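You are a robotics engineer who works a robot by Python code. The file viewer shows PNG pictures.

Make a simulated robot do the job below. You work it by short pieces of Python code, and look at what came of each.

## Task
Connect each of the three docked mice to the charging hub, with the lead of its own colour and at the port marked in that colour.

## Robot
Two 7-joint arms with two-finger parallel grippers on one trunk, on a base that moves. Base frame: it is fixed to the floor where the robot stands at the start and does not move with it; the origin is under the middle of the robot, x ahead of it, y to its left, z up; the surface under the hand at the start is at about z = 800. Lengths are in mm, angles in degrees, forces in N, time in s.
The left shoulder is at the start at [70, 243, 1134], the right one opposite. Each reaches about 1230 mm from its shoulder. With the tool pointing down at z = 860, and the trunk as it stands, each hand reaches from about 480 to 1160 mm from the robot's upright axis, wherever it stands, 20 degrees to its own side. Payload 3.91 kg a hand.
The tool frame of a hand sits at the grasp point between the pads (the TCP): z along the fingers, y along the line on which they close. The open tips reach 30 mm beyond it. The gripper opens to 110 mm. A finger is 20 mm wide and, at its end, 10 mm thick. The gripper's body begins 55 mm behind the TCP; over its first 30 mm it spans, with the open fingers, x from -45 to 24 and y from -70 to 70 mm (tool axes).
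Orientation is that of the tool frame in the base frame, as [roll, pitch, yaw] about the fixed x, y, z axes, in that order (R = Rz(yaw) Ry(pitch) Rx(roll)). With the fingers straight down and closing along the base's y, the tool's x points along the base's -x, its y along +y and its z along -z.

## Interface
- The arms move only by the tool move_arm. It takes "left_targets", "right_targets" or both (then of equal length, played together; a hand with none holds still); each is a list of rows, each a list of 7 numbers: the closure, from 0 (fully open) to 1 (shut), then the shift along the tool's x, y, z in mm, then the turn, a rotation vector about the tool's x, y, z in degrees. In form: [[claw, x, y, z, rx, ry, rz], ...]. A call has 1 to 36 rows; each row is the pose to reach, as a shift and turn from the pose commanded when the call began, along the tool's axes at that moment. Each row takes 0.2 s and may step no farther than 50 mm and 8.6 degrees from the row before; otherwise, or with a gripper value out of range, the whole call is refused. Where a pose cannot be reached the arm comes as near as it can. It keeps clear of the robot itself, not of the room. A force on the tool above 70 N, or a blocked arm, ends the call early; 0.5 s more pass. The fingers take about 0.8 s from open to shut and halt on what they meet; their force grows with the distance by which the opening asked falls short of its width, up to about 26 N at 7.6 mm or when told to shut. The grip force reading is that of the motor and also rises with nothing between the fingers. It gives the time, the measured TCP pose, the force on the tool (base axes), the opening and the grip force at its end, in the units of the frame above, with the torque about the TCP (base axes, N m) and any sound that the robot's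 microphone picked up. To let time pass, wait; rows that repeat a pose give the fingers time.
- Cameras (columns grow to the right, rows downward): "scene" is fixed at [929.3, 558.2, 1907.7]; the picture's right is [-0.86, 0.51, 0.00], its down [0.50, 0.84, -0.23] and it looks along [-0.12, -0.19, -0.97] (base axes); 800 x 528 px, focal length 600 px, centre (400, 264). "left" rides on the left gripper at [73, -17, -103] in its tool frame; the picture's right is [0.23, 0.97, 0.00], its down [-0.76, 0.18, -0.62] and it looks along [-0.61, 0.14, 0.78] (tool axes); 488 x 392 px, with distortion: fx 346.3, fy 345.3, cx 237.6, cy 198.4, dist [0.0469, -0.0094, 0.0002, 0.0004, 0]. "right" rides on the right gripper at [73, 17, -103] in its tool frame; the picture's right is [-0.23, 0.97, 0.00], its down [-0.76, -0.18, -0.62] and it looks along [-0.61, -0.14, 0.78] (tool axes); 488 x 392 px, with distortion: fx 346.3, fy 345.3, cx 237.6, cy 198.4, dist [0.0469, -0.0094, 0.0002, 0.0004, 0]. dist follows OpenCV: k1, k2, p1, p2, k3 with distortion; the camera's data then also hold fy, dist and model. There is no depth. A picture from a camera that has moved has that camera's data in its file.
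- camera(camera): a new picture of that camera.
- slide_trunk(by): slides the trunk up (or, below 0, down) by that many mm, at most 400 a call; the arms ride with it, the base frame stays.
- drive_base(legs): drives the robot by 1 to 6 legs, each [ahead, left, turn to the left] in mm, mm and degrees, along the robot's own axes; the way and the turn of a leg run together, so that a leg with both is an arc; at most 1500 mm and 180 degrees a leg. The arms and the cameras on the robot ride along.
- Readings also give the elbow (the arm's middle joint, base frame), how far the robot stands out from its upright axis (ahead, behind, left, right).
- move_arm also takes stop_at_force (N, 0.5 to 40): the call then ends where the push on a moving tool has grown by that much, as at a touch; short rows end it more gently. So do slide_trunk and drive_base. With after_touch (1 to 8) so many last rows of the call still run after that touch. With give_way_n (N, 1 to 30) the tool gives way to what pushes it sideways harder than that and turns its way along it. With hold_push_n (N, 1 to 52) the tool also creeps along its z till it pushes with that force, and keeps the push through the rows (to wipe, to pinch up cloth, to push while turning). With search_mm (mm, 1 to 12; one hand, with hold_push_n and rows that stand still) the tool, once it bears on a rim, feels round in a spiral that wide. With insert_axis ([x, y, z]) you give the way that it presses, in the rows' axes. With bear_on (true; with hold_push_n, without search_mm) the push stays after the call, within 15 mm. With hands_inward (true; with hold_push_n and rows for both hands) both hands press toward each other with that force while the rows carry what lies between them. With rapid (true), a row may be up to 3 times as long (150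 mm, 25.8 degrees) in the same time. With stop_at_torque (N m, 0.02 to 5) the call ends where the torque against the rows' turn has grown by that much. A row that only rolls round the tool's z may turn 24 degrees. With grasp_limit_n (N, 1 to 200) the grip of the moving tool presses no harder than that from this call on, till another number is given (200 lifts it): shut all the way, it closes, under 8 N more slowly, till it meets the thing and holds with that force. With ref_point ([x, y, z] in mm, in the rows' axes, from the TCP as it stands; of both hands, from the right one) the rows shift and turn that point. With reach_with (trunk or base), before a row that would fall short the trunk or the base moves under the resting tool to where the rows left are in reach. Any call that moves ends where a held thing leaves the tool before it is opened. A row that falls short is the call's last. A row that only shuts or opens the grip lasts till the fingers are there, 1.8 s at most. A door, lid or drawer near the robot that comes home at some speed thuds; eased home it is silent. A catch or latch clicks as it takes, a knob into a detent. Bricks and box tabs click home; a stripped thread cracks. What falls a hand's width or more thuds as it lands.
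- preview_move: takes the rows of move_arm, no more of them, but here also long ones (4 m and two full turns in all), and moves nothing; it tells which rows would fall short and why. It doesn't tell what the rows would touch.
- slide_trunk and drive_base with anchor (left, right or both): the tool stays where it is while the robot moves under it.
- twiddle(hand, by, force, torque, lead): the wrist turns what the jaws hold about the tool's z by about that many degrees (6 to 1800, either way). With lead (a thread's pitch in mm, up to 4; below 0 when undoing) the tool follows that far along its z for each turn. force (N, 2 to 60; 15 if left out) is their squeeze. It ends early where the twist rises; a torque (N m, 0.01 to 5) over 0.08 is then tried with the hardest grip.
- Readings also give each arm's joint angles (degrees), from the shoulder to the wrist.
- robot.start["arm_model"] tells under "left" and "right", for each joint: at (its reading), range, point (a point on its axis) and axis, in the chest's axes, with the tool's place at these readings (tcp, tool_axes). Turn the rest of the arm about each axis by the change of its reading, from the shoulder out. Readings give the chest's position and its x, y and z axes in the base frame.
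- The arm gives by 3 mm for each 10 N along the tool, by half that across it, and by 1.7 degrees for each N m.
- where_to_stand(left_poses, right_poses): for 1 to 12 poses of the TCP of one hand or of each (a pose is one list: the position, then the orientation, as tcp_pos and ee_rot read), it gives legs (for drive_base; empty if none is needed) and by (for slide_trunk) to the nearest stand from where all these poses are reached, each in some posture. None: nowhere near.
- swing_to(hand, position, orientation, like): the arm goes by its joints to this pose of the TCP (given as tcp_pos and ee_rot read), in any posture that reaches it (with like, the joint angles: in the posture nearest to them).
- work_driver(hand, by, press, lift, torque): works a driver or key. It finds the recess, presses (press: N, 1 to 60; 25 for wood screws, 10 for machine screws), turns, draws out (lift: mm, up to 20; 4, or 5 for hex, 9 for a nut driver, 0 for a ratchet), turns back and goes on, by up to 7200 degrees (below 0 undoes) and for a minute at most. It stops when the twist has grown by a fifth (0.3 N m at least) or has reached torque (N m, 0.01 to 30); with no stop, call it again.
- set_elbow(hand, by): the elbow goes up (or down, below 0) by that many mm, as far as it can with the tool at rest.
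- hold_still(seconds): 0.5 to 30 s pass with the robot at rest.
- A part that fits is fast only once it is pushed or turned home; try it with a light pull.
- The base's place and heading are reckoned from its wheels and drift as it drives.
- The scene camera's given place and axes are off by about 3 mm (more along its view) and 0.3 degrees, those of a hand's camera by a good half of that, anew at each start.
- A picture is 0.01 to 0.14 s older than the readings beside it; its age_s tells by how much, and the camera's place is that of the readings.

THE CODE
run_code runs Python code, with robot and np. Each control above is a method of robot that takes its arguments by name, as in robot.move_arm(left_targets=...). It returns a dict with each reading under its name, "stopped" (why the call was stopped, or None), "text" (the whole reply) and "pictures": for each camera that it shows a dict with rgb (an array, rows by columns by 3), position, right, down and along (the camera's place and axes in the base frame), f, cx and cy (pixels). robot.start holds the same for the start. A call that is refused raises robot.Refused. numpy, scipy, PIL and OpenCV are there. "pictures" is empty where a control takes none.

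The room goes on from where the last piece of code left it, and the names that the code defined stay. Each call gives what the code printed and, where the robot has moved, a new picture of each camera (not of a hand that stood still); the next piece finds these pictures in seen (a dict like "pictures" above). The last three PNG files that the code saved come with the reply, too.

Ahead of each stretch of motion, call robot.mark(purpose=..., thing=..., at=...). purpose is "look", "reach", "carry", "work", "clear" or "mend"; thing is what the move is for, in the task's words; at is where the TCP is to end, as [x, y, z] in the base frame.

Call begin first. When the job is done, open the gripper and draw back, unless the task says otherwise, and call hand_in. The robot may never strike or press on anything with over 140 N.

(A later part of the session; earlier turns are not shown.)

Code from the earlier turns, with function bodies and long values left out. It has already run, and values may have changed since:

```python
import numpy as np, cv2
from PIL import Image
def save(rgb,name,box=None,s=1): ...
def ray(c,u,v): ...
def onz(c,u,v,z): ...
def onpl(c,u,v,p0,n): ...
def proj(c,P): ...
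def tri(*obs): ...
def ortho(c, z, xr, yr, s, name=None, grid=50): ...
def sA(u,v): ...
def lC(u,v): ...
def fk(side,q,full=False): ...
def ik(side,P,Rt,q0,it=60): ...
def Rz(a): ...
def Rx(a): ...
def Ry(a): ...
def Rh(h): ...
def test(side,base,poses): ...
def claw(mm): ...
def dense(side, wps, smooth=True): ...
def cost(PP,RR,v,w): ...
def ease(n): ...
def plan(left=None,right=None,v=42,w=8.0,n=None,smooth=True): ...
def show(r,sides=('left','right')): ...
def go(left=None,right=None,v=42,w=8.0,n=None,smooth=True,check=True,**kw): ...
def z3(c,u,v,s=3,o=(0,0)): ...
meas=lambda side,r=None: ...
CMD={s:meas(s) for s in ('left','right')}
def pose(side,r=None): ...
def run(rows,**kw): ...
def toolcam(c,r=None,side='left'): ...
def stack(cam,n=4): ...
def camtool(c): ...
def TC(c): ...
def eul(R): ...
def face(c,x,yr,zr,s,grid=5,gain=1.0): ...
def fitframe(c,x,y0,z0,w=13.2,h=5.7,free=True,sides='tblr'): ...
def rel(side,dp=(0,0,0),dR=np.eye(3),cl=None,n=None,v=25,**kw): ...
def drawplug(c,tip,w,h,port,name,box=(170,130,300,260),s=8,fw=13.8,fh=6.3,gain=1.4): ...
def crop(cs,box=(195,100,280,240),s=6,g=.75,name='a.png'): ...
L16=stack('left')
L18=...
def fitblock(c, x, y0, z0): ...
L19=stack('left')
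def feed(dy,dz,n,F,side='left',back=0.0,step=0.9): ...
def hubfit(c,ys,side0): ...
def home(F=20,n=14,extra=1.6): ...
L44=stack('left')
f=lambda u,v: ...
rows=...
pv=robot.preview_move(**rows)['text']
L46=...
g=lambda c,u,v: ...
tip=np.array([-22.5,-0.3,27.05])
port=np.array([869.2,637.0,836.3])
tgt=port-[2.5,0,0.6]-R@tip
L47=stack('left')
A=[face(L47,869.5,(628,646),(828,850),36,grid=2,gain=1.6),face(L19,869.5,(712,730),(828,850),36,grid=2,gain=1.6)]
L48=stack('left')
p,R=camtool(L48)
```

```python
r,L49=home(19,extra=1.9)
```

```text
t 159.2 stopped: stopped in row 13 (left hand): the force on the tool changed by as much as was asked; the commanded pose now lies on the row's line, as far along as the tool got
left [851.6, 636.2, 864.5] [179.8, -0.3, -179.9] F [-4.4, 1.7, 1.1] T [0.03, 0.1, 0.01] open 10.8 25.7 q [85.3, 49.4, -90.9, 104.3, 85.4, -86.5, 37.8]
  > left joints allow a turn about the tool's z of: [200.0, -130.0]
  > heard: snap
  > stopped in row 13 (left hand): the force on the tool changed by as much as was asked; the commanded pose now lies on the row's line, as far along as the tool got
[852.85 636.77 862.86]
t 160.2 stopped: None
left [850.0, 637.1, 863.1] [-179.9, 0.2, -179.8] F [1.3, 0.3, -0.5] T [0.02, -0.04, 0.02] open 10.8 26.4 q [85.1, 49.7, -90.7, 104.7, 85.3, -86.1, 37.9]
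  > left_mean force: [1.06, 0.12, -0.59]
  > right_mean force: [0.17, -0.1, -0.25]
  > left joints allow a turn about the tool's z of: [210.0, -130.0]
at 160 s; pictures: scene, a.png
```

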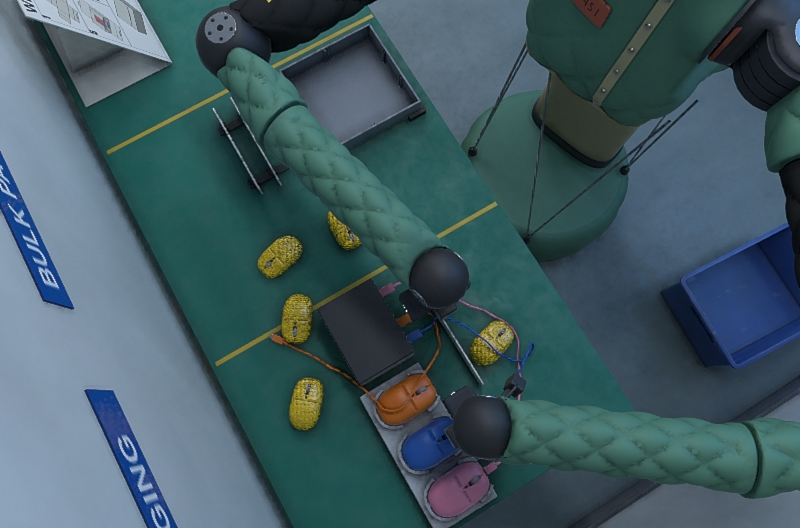

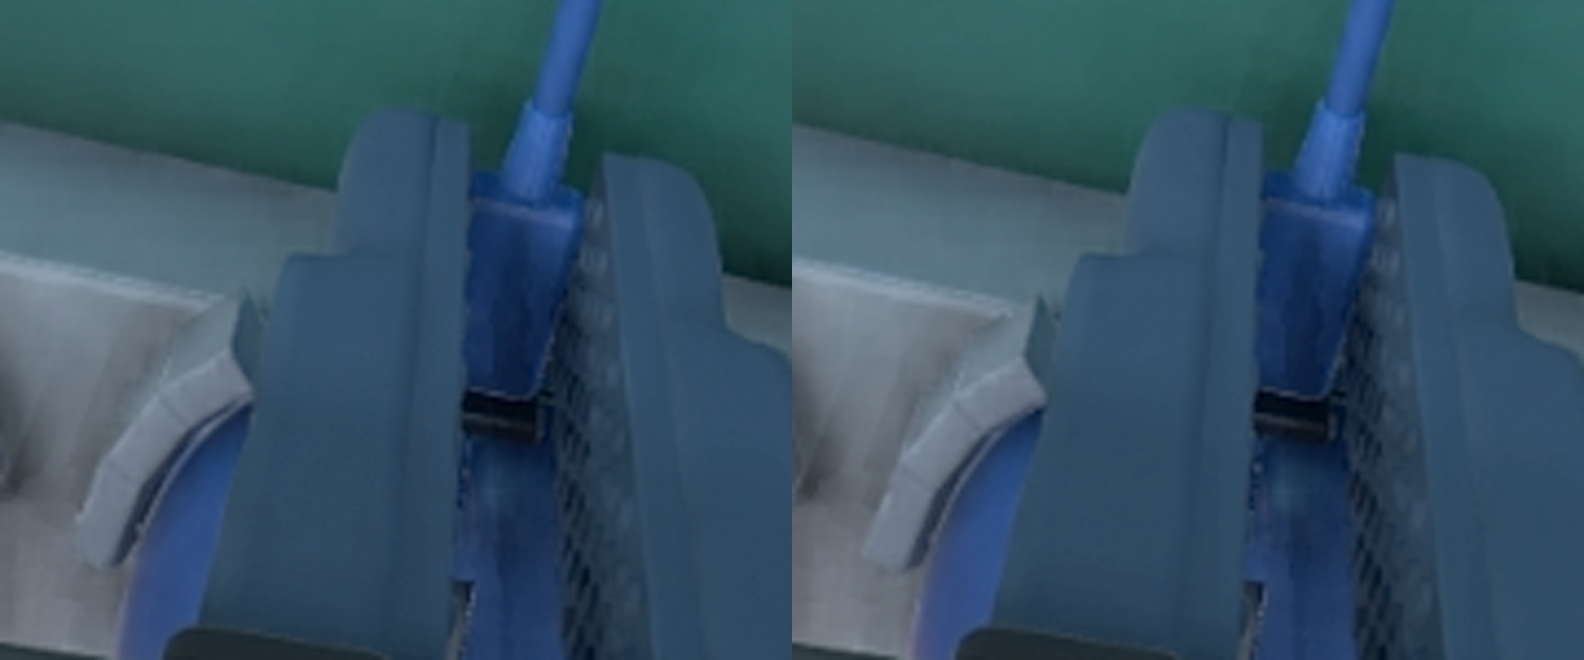

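```python
r=run({'left_targets':[[1,1.0,0,0,0,0,0]]*3})
robot.mark(purpose="clear",thing="blue lead's mouse plug",at=[846,637,905])
r=run({'left_targets':[[claw(18),-0.5,0,0,0,0,0]]})
L50=stack('left'); CMD['left']=camtool(L50)
print(r['left_elbow'],r['right_elbow'],r['chest position'],r['chest axes'])
def armpts(side,q,r):
    c=np.array(r['chest position']);A=np.array(r['chest axes']).T
    p,R,pts,_=fk(side,q,True); return np.array([A@x+c for x in (pts[1],pts[3],pts[5],p)])
def segd(a,b,c,d):
    t=np.linspace(0,1,60)[:,None]; return np.linalg.norm((a+(b-a)*t)[:,None]-(c+(d-c)*t)[None],axis=2).min()
Rp=armpts('right',r['right_joint angles'],r); print(Rp)
c=np.array(r['chest position']);A=np.array(r['chest axes']).T
for z in (890,830):
    q=np.array(r['left_joint angles'],float); p0=CMD['left'][0]
    for s in np.linspace(0,1,10): q,e1,e2=ik('left',A.T@(p0+(np.array([1064,340,z])-p0)*s-c),A.T@Rh(-58*s),q,20)
    Lp=armpts('left',q,r); print(q.round(),Lp.round(),'dist',[round(segd(Lp[i],Lp[i+1],Rp[j],Rp[j+1])) for i in (0,1) for j in (1,2)])
rows=plan(left=[((846,637,905),Rh(0),claw(18)),((900,625,960),Rh(-12),claw(20)),((1045,450,945),Rh(-50),claw(20)),((1066,340,890),Rh(-58),claw(20))],v=42)
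print(robot.preview_move(**rows)['text'])
```

```text
t 160.9 stopped: None
left [849.8, 637.1, 862.9] [-179.9, 0.4, -179.9] F [2.8, -0.3, 0.9] T [-0.01, -0.08, 0.04] open 10.8 26.0 q [85.1, 49.8, -90.7, 104.9, 85.1, -85.9, 38.0]
  > left_mean force: [3.4, 0.7, 0.37]
  > right_mean force: [0.42, -0.2, -0.16]
  > left joints allow a turn about the tool's z of: [210.0, -130.0]
t 161.5 stopped: None
left [848.2, 637.6, 864.1] [-179.8, 0.4, -179.9] F [0.1, 0.5, -1.1] T [-0.03, -0.01, 0.0] open 18.0 0.1 q [85.1, 49.9, -90.7, 105.1, 85.1, -85.8, 38.0]
  > left joints allow a turn about the tool's z of: [210.0, -130.0]
[420.2, 906.1, 1098.3] [861.7, -69.4, 1052.3] [197.0, 175.9, 1126.9] [[0.9537, 0.3007, -0.0101], [-0.3007, 0.9537, -0.0021], [0.009, 0.0051, 0.9999]]
[[ 329.52  -39.93 1127.3 ]
 [ 864.95  -71.7  1049.25]
 [ 784.7   422.4  1051.04]
 [ 785.83  422.03  861.03]]
[ 89.  12. -94.  72.  90. -86. -15.] [[ 184.  423. 1128.]
 [ 674.  652. 1115.]
 [1064.  340. 1080.]
 [1064.  340.  890.]] dist [263, 263, 120, 120]
[ 85.  11. -94.  71.  87. -84. -15.] [[ 184.  423. 1128.]
 [ 674.  649. 1075.]
 [1064.  340. 1020.]
 [1064.  340.  830.]] dist [253, 253, 109, 109]
every row is in reach
at 162 s; pictures: scene, left
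```

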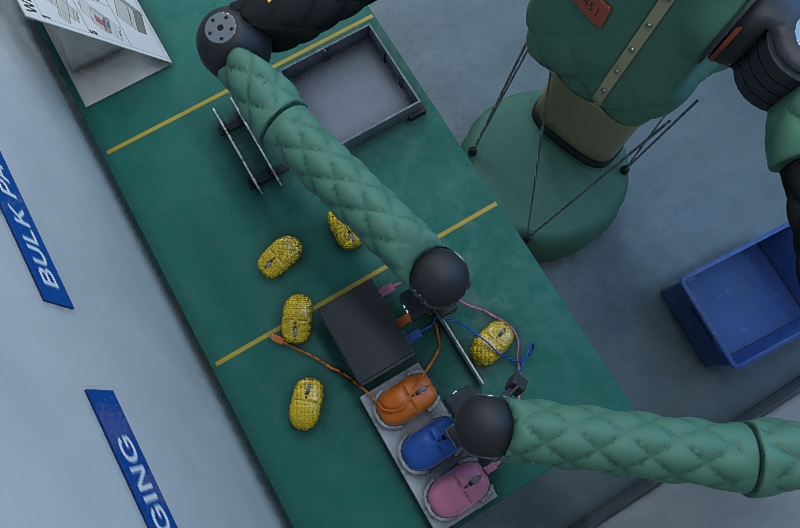

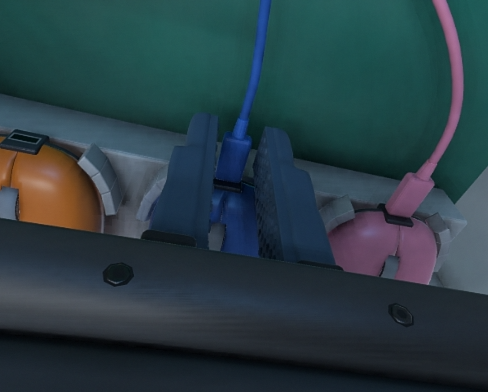

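```python
robot.mark(purpose="reach",thing="orange lead's mouse plug",at=[1066,340,890])
r=run(rows); show(r,['right']); print(r['left_elbow'])
L51=stack('left'); ortho(L51,806.5,(1020,1110),(295,385),10,'a.png',grid=10); save(L51['rgb'],'b.png',(140,20,340,180),7)
```

```text
t 164.6 stopped: None
left [1068.0, 337.2, 885.7] [-179.6, -0.6, 122.3] F [0.6, 1.1, 0.6] T [-0.01, 0.0, 0.0] open 19.9 0.1 q [87.7, 11.5, -91.0, 72.8, 87.9, -88.3, -13.8]
  > left joints allow a turn about the tool's z of: [150.0, -190.0]
t 164.6 stopped: None
right [793.1, 425.3, 856.0] [179.9, -0.4, -89.9] F [0.0, 0.2, -0.3] T [0.0, 0.03, -0.02] open 1.2 25.5 q [81.2, 24.5, -88.6, 110.7, -98.8, 91.0, -166.6]
  > left joints allow a turn about the tool's z of: [150.0, -190.0]
[671.1, 651.8, 1106.4]
at 165 s; pictures: scene, left, a.png, b.png
```

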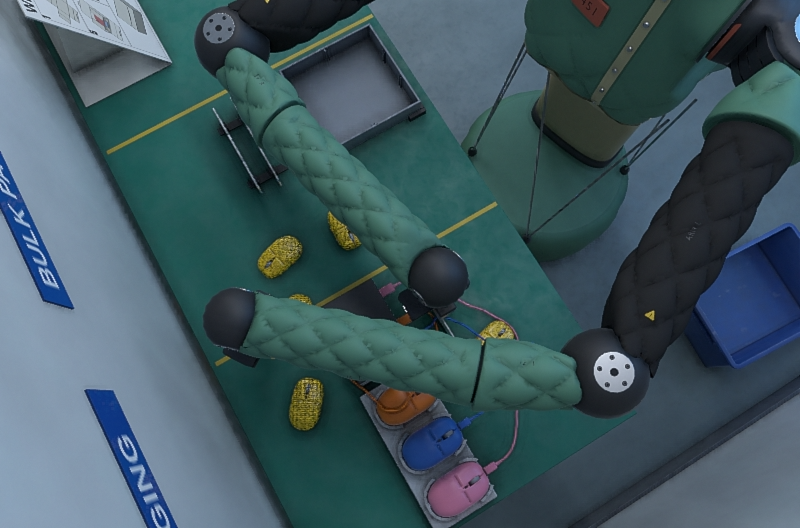

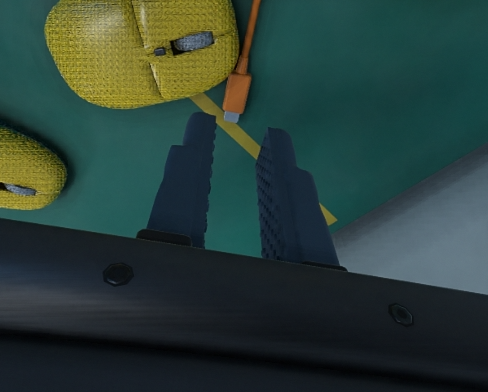

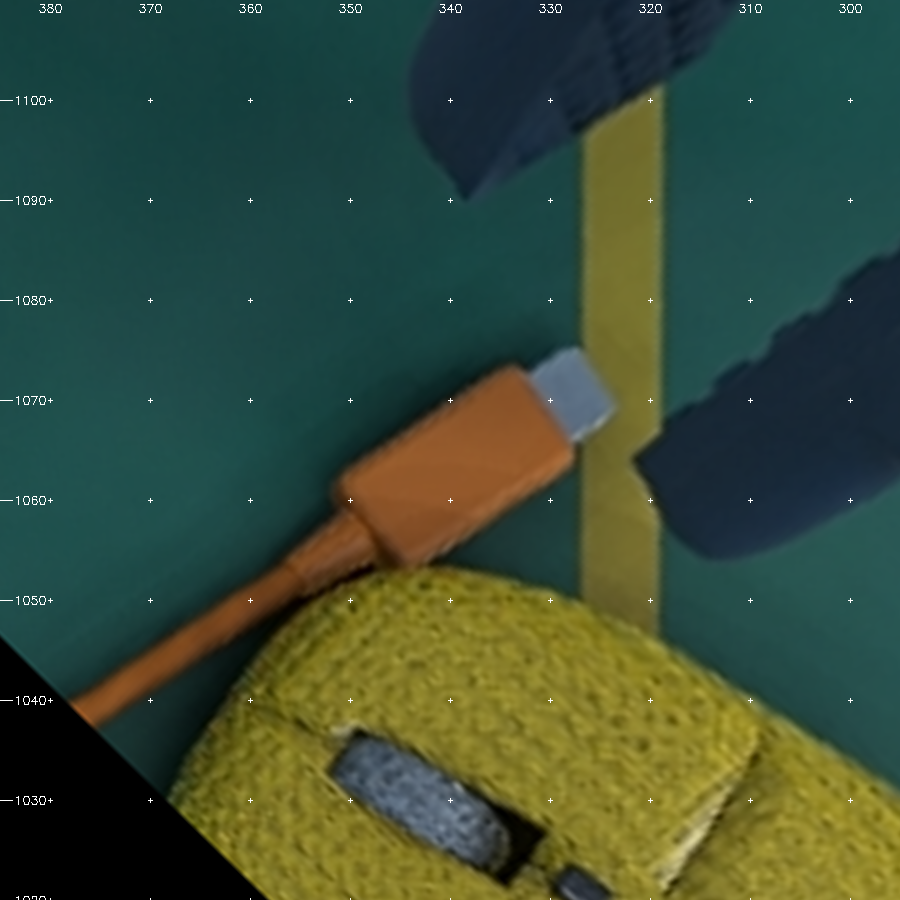

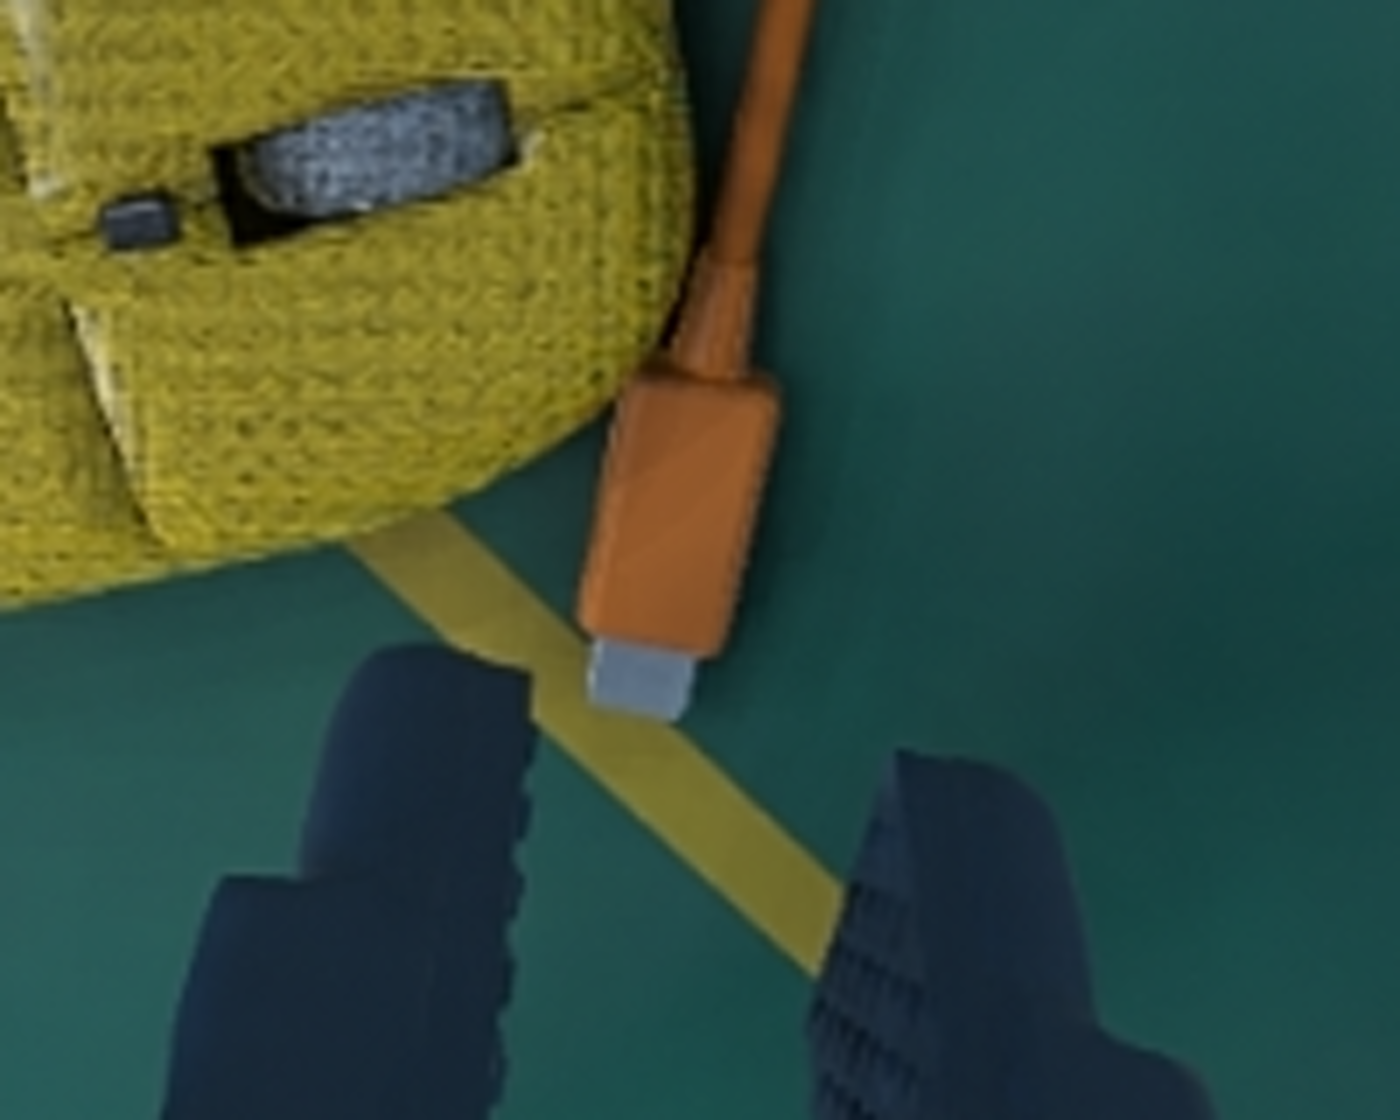

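```python
CMD['left']=camtool(L51)
H=Rh(-56)
robot.mark(purpose="reach",thing="orange lead's mouse plug",at=[1071.4,328.2,831])
r=go(left=[((1071.4,328.2,858),H,claw(17.5)),((1071.4,328.2,831.3),H,claw(17.5))],v=16,stop_at_force=4)
L52=stack('left'); print(camtool(L52)[0]); crop([L52],box=(150,60,320,220),s=6)
```

```text
t 167.9 stopped: None
left [1072.0, 329.0, 833.4] [179.9, 0.5, 123.6] F [-0.4, 0.4, 0.3] T [0.01, 0.01, -0.04] open 18.3 0.0 q [84.3, 10.5, -91.5, 71.3, 85.0, -85.0, -12.7]
  > left joints allow a turn about the tool's z of: [150.0, -180.0]
[1073.35  329.02  835.09]
at 168 s; pictures: scene, left, a.png
```

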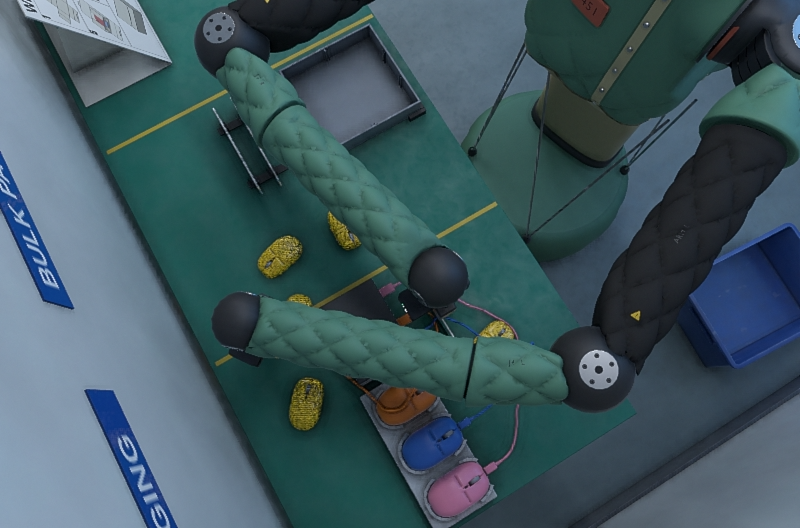

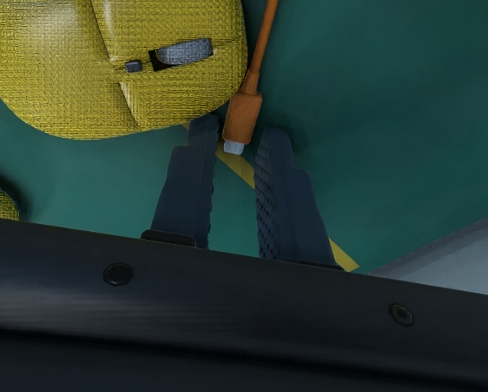

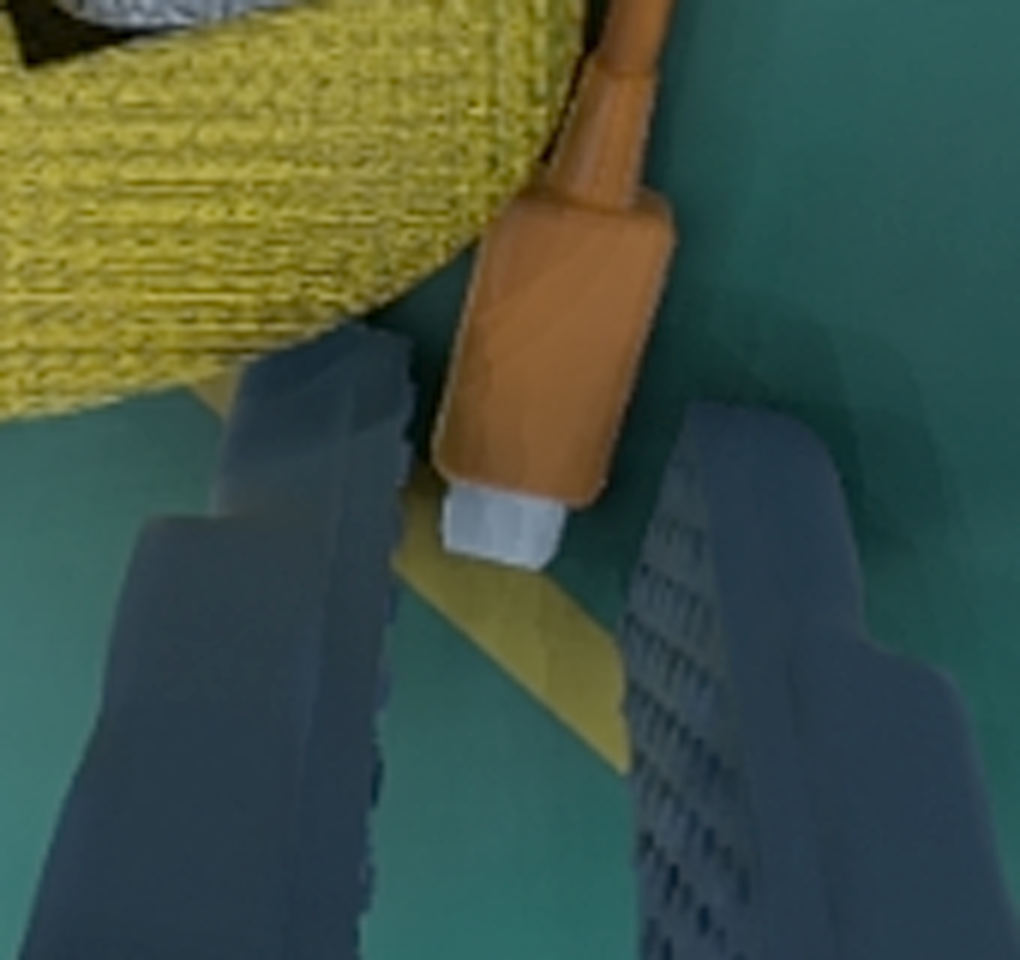

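```python
r=run({'left_targets':[[claw(17.5),0,-0.5,2.0,0,0,0],[claw(17.5),0,-0.7,3.2,0,0,0],[1,0,-0.7,3.2,0,0,0],[1,0,-0.7,3.2,0,0,0],[1,0,-0.7,3.2,0,0,0]]})
if 8<r['left_opening']<14:
    robot.mark(purpose="work",thing="orange lead's mouse plug, drawn clear of the yellow mouse",at=[1091.5,322,831])
    r=rel('left',(20,-6,0),cl=1,v=8)
    r=run({'left_targets':[[claw(22),0,0,0,0,0,0]]})
    robot.mark(purpose="reach",thing="orange lead's mouse plug",at=[1081.5,336,831])
    r=run({'left_targets':[[claw(22),d,0,0,0,0,0] for d in (4,12,17)]})
L53=stack('left'); print(camtool(L53)[0],eul(camtool(L53)[1])); crop([L16,L53],box=(160,70,300,220),s=5.5)
```

```text
t 169.2 stopped: None
left [1071.9, 330.0, 830.9] [-180.0, 0.3, 123.8] F [-1.1, -0.6, 1.3] T [0.05, 0.04, -0.01] open 10.8 25.5 q [84.1, 10.5, -91.5, 71.2, 84.9, -85.0, -12.8]
  > left_mean force: [-0.26, -0.39, 0.9]
  > right_mean force: [0.09, 0.24, -0.24]
  > left joints allow a turn about the tool's z of: [150.0, -180.0]
t 170.5 stopped: None
left [1091.5, 323.4, 831.4] [-180.0, 0.3, 123.7] F [-1.5, -0.8, 1.2] T [0.02, 0.02, 0.03] open 10.8 26.2 q [83.9, 8.1, -91.1, 66.7, 84.8, -85.1, -14.9]
  > left joints allow a turn about the tool's z of: [150.0, -190.0]
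t 171.2 stopped: None
left [1091.3, 323.2, 831.4] [-179.9, 0.3, 123.7] F [0.3, -0.3, -0.2] T [0.0, -0.02, 0.07] open 22.0 0.0 q [84.0, 8.1, -91.1, 66.8, 84.9, -85.2, -14.9]
  > left_mean force: [-0.28, 0.05, 0.4]
  > right_mean force: [0.22, 0.0, -0.28]
  > left joints allow a turn about the tool's z of: [150.0, -190.0]
t 172.2 stopped: None
left [1082.1, 336.6, 831.5] [-179.9, 0.3, 123.7] F [0.0, -0.4, -0.1] T [0.01, -0.02, 0.02] open 22.0 0.1 q [83.8, 10.0, -90.9, 69.0, 84.6, -85.3, -14.5]
  > left joints allow a turn about the tool's z of: [150.0, -190.0]
[1083.4   336.68  829.63] [  0.06  -0.32 -56.28]
at 172 s; pictures: scene, left, a.png
```

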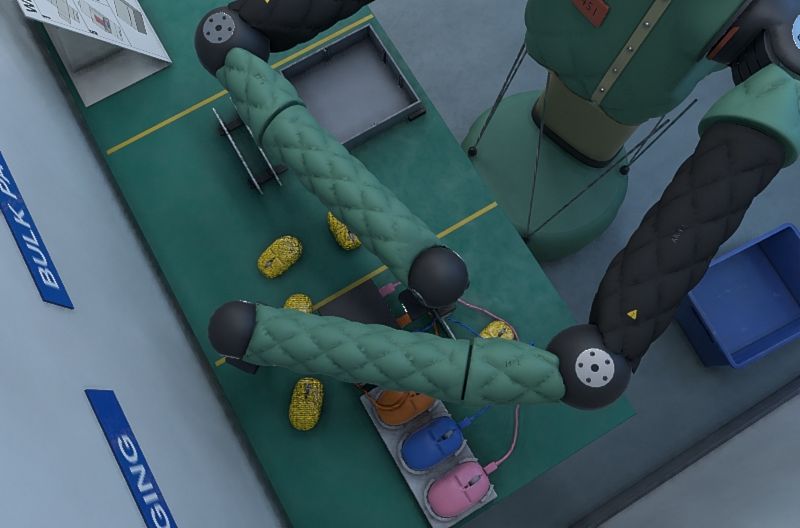

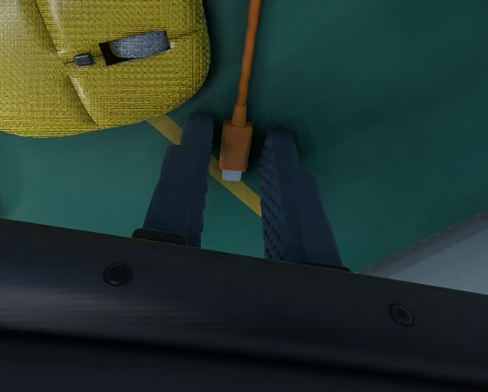

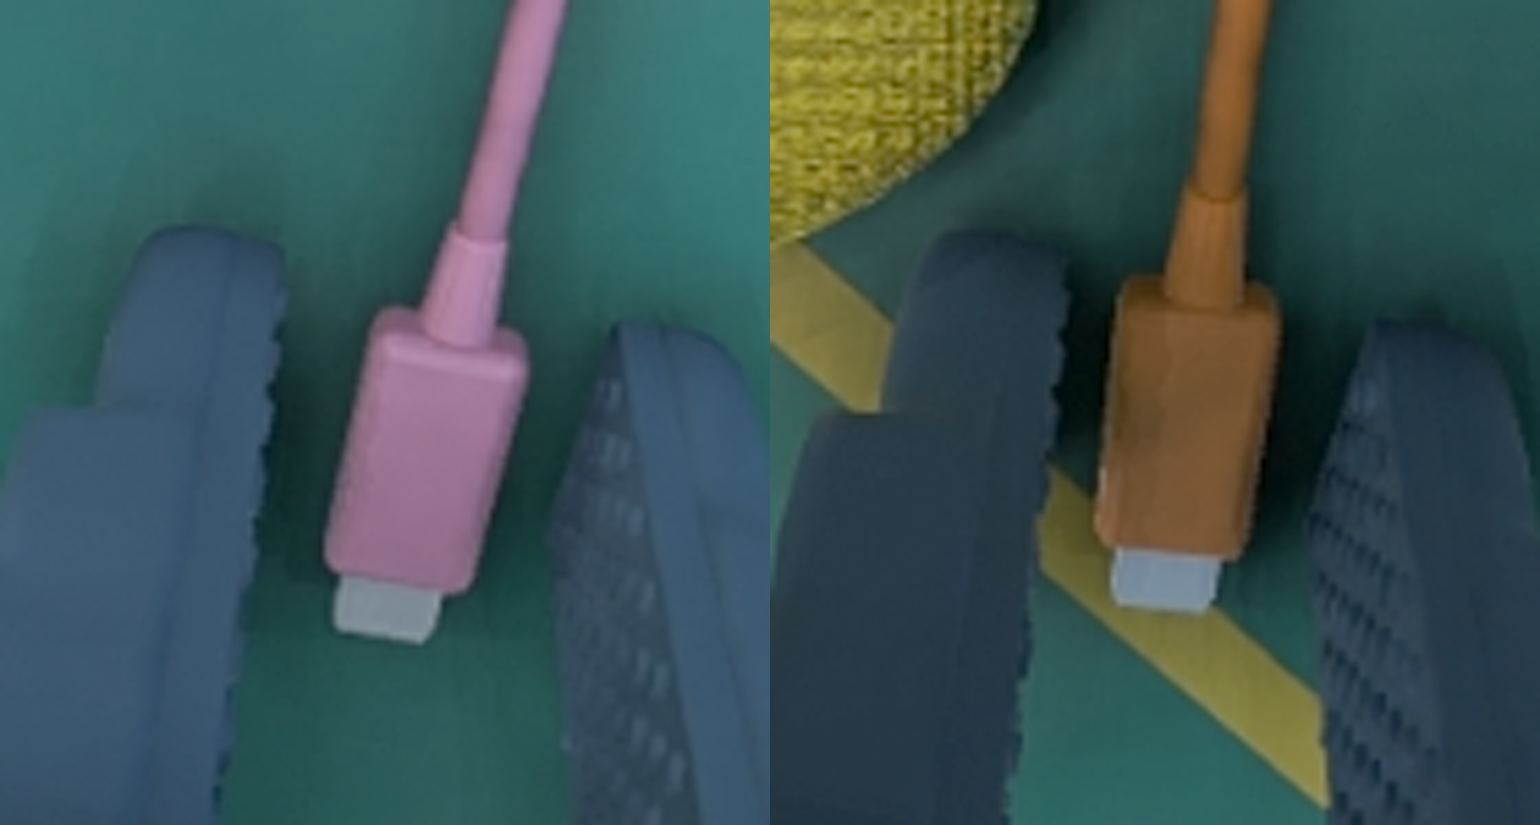

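```python
rows=[[claw(22),1.7,-0.3,0,0,0,-3],[claw(22),3.4,-0.5,0.3,0,0,-6]]+[[claw(22),3.4,-0.5,0.3+0.7*k,0,0,-6] for k in range(1,7)]
r=run({'left_targets':rows},stop_at_force=2)
L54=stack('left')
r=run({'left_targets':[[1.0,0,0,-0.3,0,0,0]]})
L55=stack('left'); print(camtool(L55)[0],eul(camtool(L55)[1])); crop([L54,L55,L44],box=(195,100,280,220),s=6)
```

```text
t 173.9 stopped: stopped in row 6 (left hand): the force on the tool changed by as much as was asked; the commanded pose now lies on the row's line, as far along as the tool got
left [1079.6, 341.3, 830.4] [-179.9, 0.1, 129.9] F [-0.4, 0.3, -0.2] T [-0.01, 0.02, -0.02] open 22.0 0.0 q [83.9, 10.4, -91.4, 69.5, 84.8, -85.1, -8.3]
  > left joints allow a turn about the tool's z of: [160.0, -180.0]
  > stopped in row 6 (left hand): the force on the tool changed by as much as was asked; the commanded pose now lies on the row's line, as far along as the tool got
t 174.4 stopped: None
left [1078.8, 339.5, 831.0] [-179.8, 0.1, 129.9] F [-0.2, -0.8, -0.1] T [0.03, 0.04, 0.01] open 11.0 25.7 q [83.9, 10.3, -91.4, 69.4, 84.9, -85.2, -8.3]
  > left joints allow a turn about the tool's z of: [160.0, -180.0]
[1081.11  340.13  829.51] [ -0.2   -0.05 -50.23]
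at 174 s; pictures: scene, left, a.png
```

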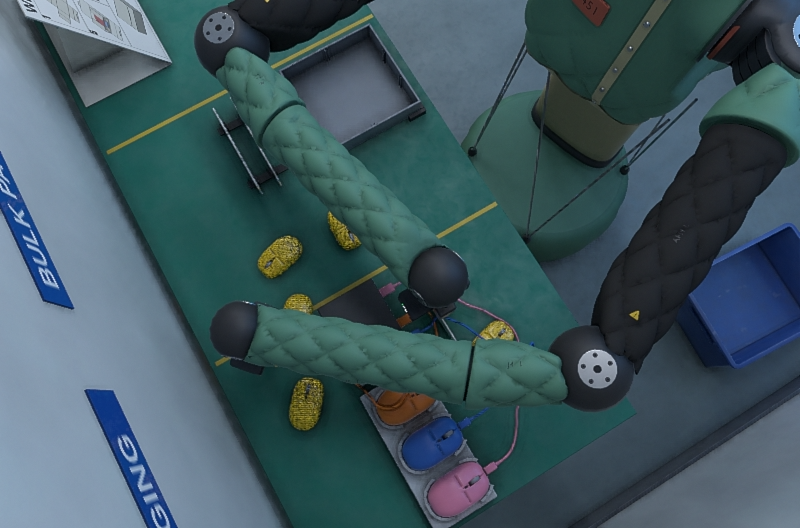

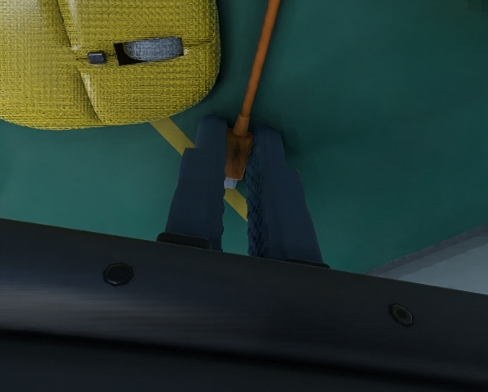

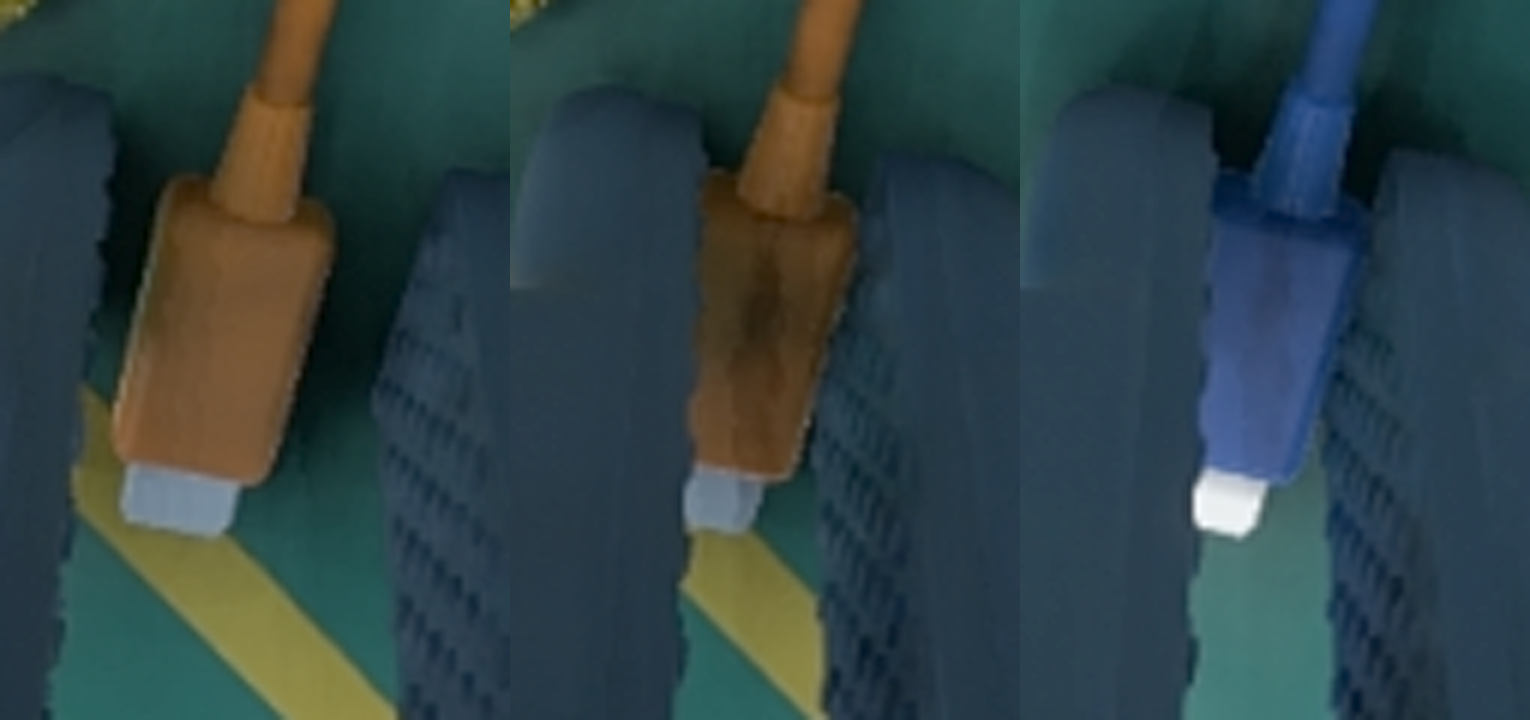

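```python
CMD['left']=camtool(L55)
rows=plan(left=[((1076,358,895),Rh(-48),1),((1020,530,1080),Rh(-30),1),((880,735,1140),Rh(-10),1),((705,725,1120),Rh(0),1),((615,630,1040),Rh(0),1),((700,585,945),Rh(0),1),((790,558,897),Rh(0),1),((826,549,876),Rh(0),1)],v=46,w=7.5)
pv=robot.preview_move(**rows)['text'];print(len(rows['left_targets']),pv)
if 'every row' in pv:
    robot.mark(purpose="carry",thing="orange lead's mouse plug",at=[826,549,876])
    r=run(rows); show(r,['right'])
    L56=stack('left'); print(camtool(L56)[0],eul(camtool(L56)[1])); sc12=stack('scene'); ortho(sc12,835,(560,920),(330,760),3.2,'b.png',grid=20)
    Image.fromarray(face(L56,869,(535,565),(825,855),25,grid=2,gain=1.6)).save('a.png')
```

```text
28 every row is in reach
t 181.2 stopped: None
left [823.9, 548.5, 874.1] [-180.0, 0.2, -179.9] F [-0.7, 0.4, 0.1] T [0.0, 0.0, 0.05] open 10.9 26.4 q [85.3, 46.1, -91.0, 111.6, 84.5, -86.8, 48.4]
  > left joints allow a turn about the tool's z of: [220.0, -40.0]
t 181.2 stopped: None
right [791.5, 428.2, 855.4] [-179.9, -0.4, -89.8] F [0.5, 0.4, -0.1] T [0.01, -0.02, -0.01] open 1.2 25.8 q [81.1, 24.6, -89.1, 110.5, -99.0, 90.4, -166.8]
  > left joints allow a turn about the tool's z of: [220.0, -40.0]
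[824.42 547.54 874.86] [ 0.07 -0.19  0.09]
at 181 s; pictures: scene, left, b.png, a.png
```

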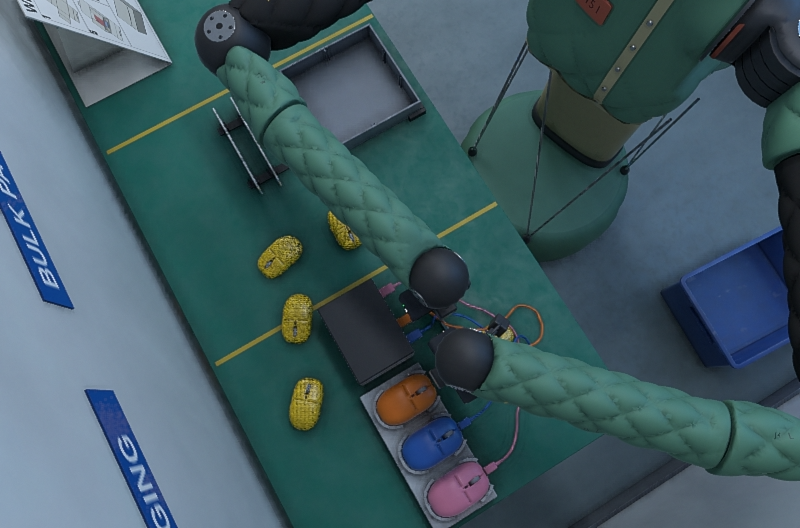

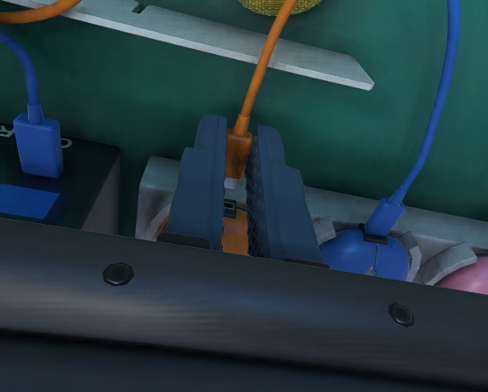

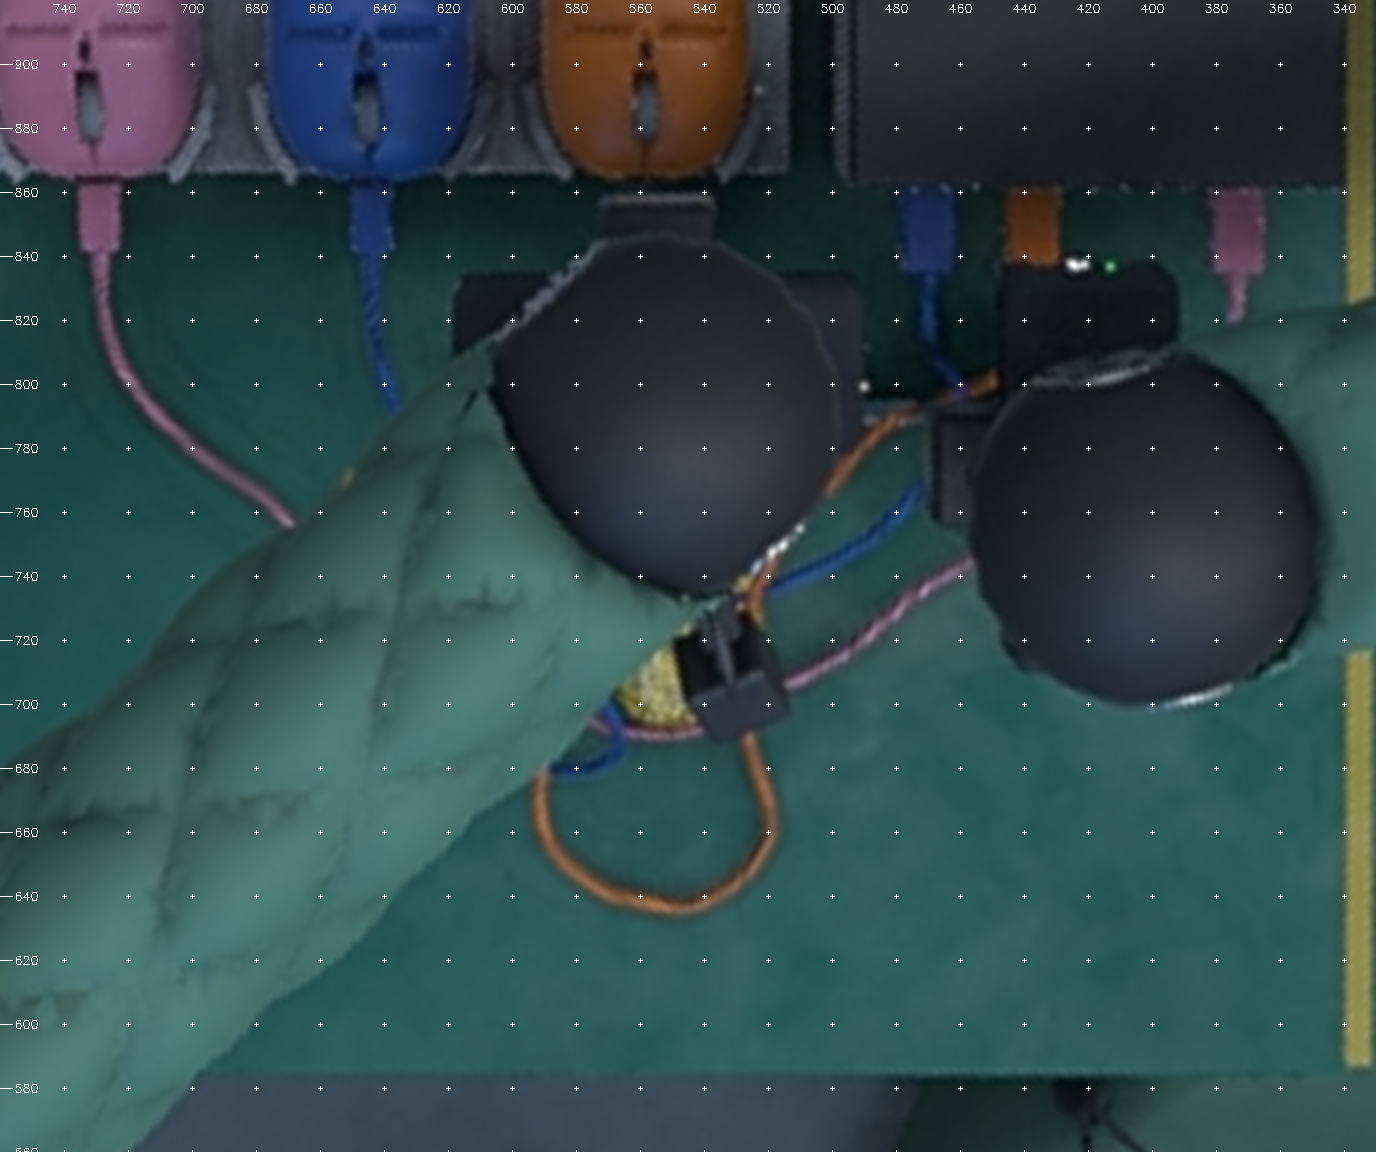

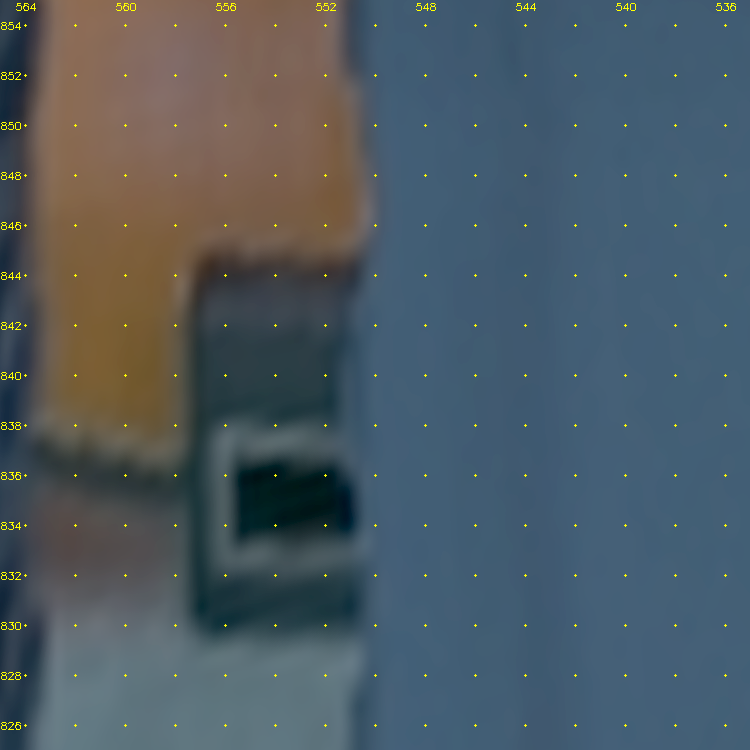

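```python
tip=np.array([-22.6,-0.1,27.05]); port=np.array([868.0,550.6,836.2])
CMD['left']=camtool(L56)
R=Rh(0); tgt=port-[2.5,0,0.3]-R@tip
robot.mark(purpose="carry",thing="orange lead's mouse plug",at=tgt.tolist())
r=go(left=[(tgt,R,1)],v=10)
L57=stack('left'); p,R=camtool(L57); print(p,eul(R),'tip',p+R@tip)
A=[face(L57,869.5,(542,560),(828,850),36,grid=2,gain=1.6),face(L47,869.5,(628,646),(828,850),36,grid=2,gain=1.6)]
Image.fromarray(np.hstack(A)).save('a.png')
crop([L57,L47],box=(205,160,265,220),s=13,g=.6,name='b.png')
```

```text
t 182.4 stopped: None
left [844.0, 552.4, 864.2] [-180.0, 0.2, -179.9] F [-0.5, 0.1, 2.9] T [-0.03, -0.04, -0.03] open 10.9 25.6 q [84.5, 44.8, -91.0, 108.8, 83.9, -86.3, 46.9]
  > left joints allow a turn about the tool's z of: [210.0, -120.0]
[843.24 551.42 863.33] [ 0.06 -0.32  0.17] tip [865.99 551.42 836.41]
at 182 s; pictures: scene, left, a.png, b.png
```

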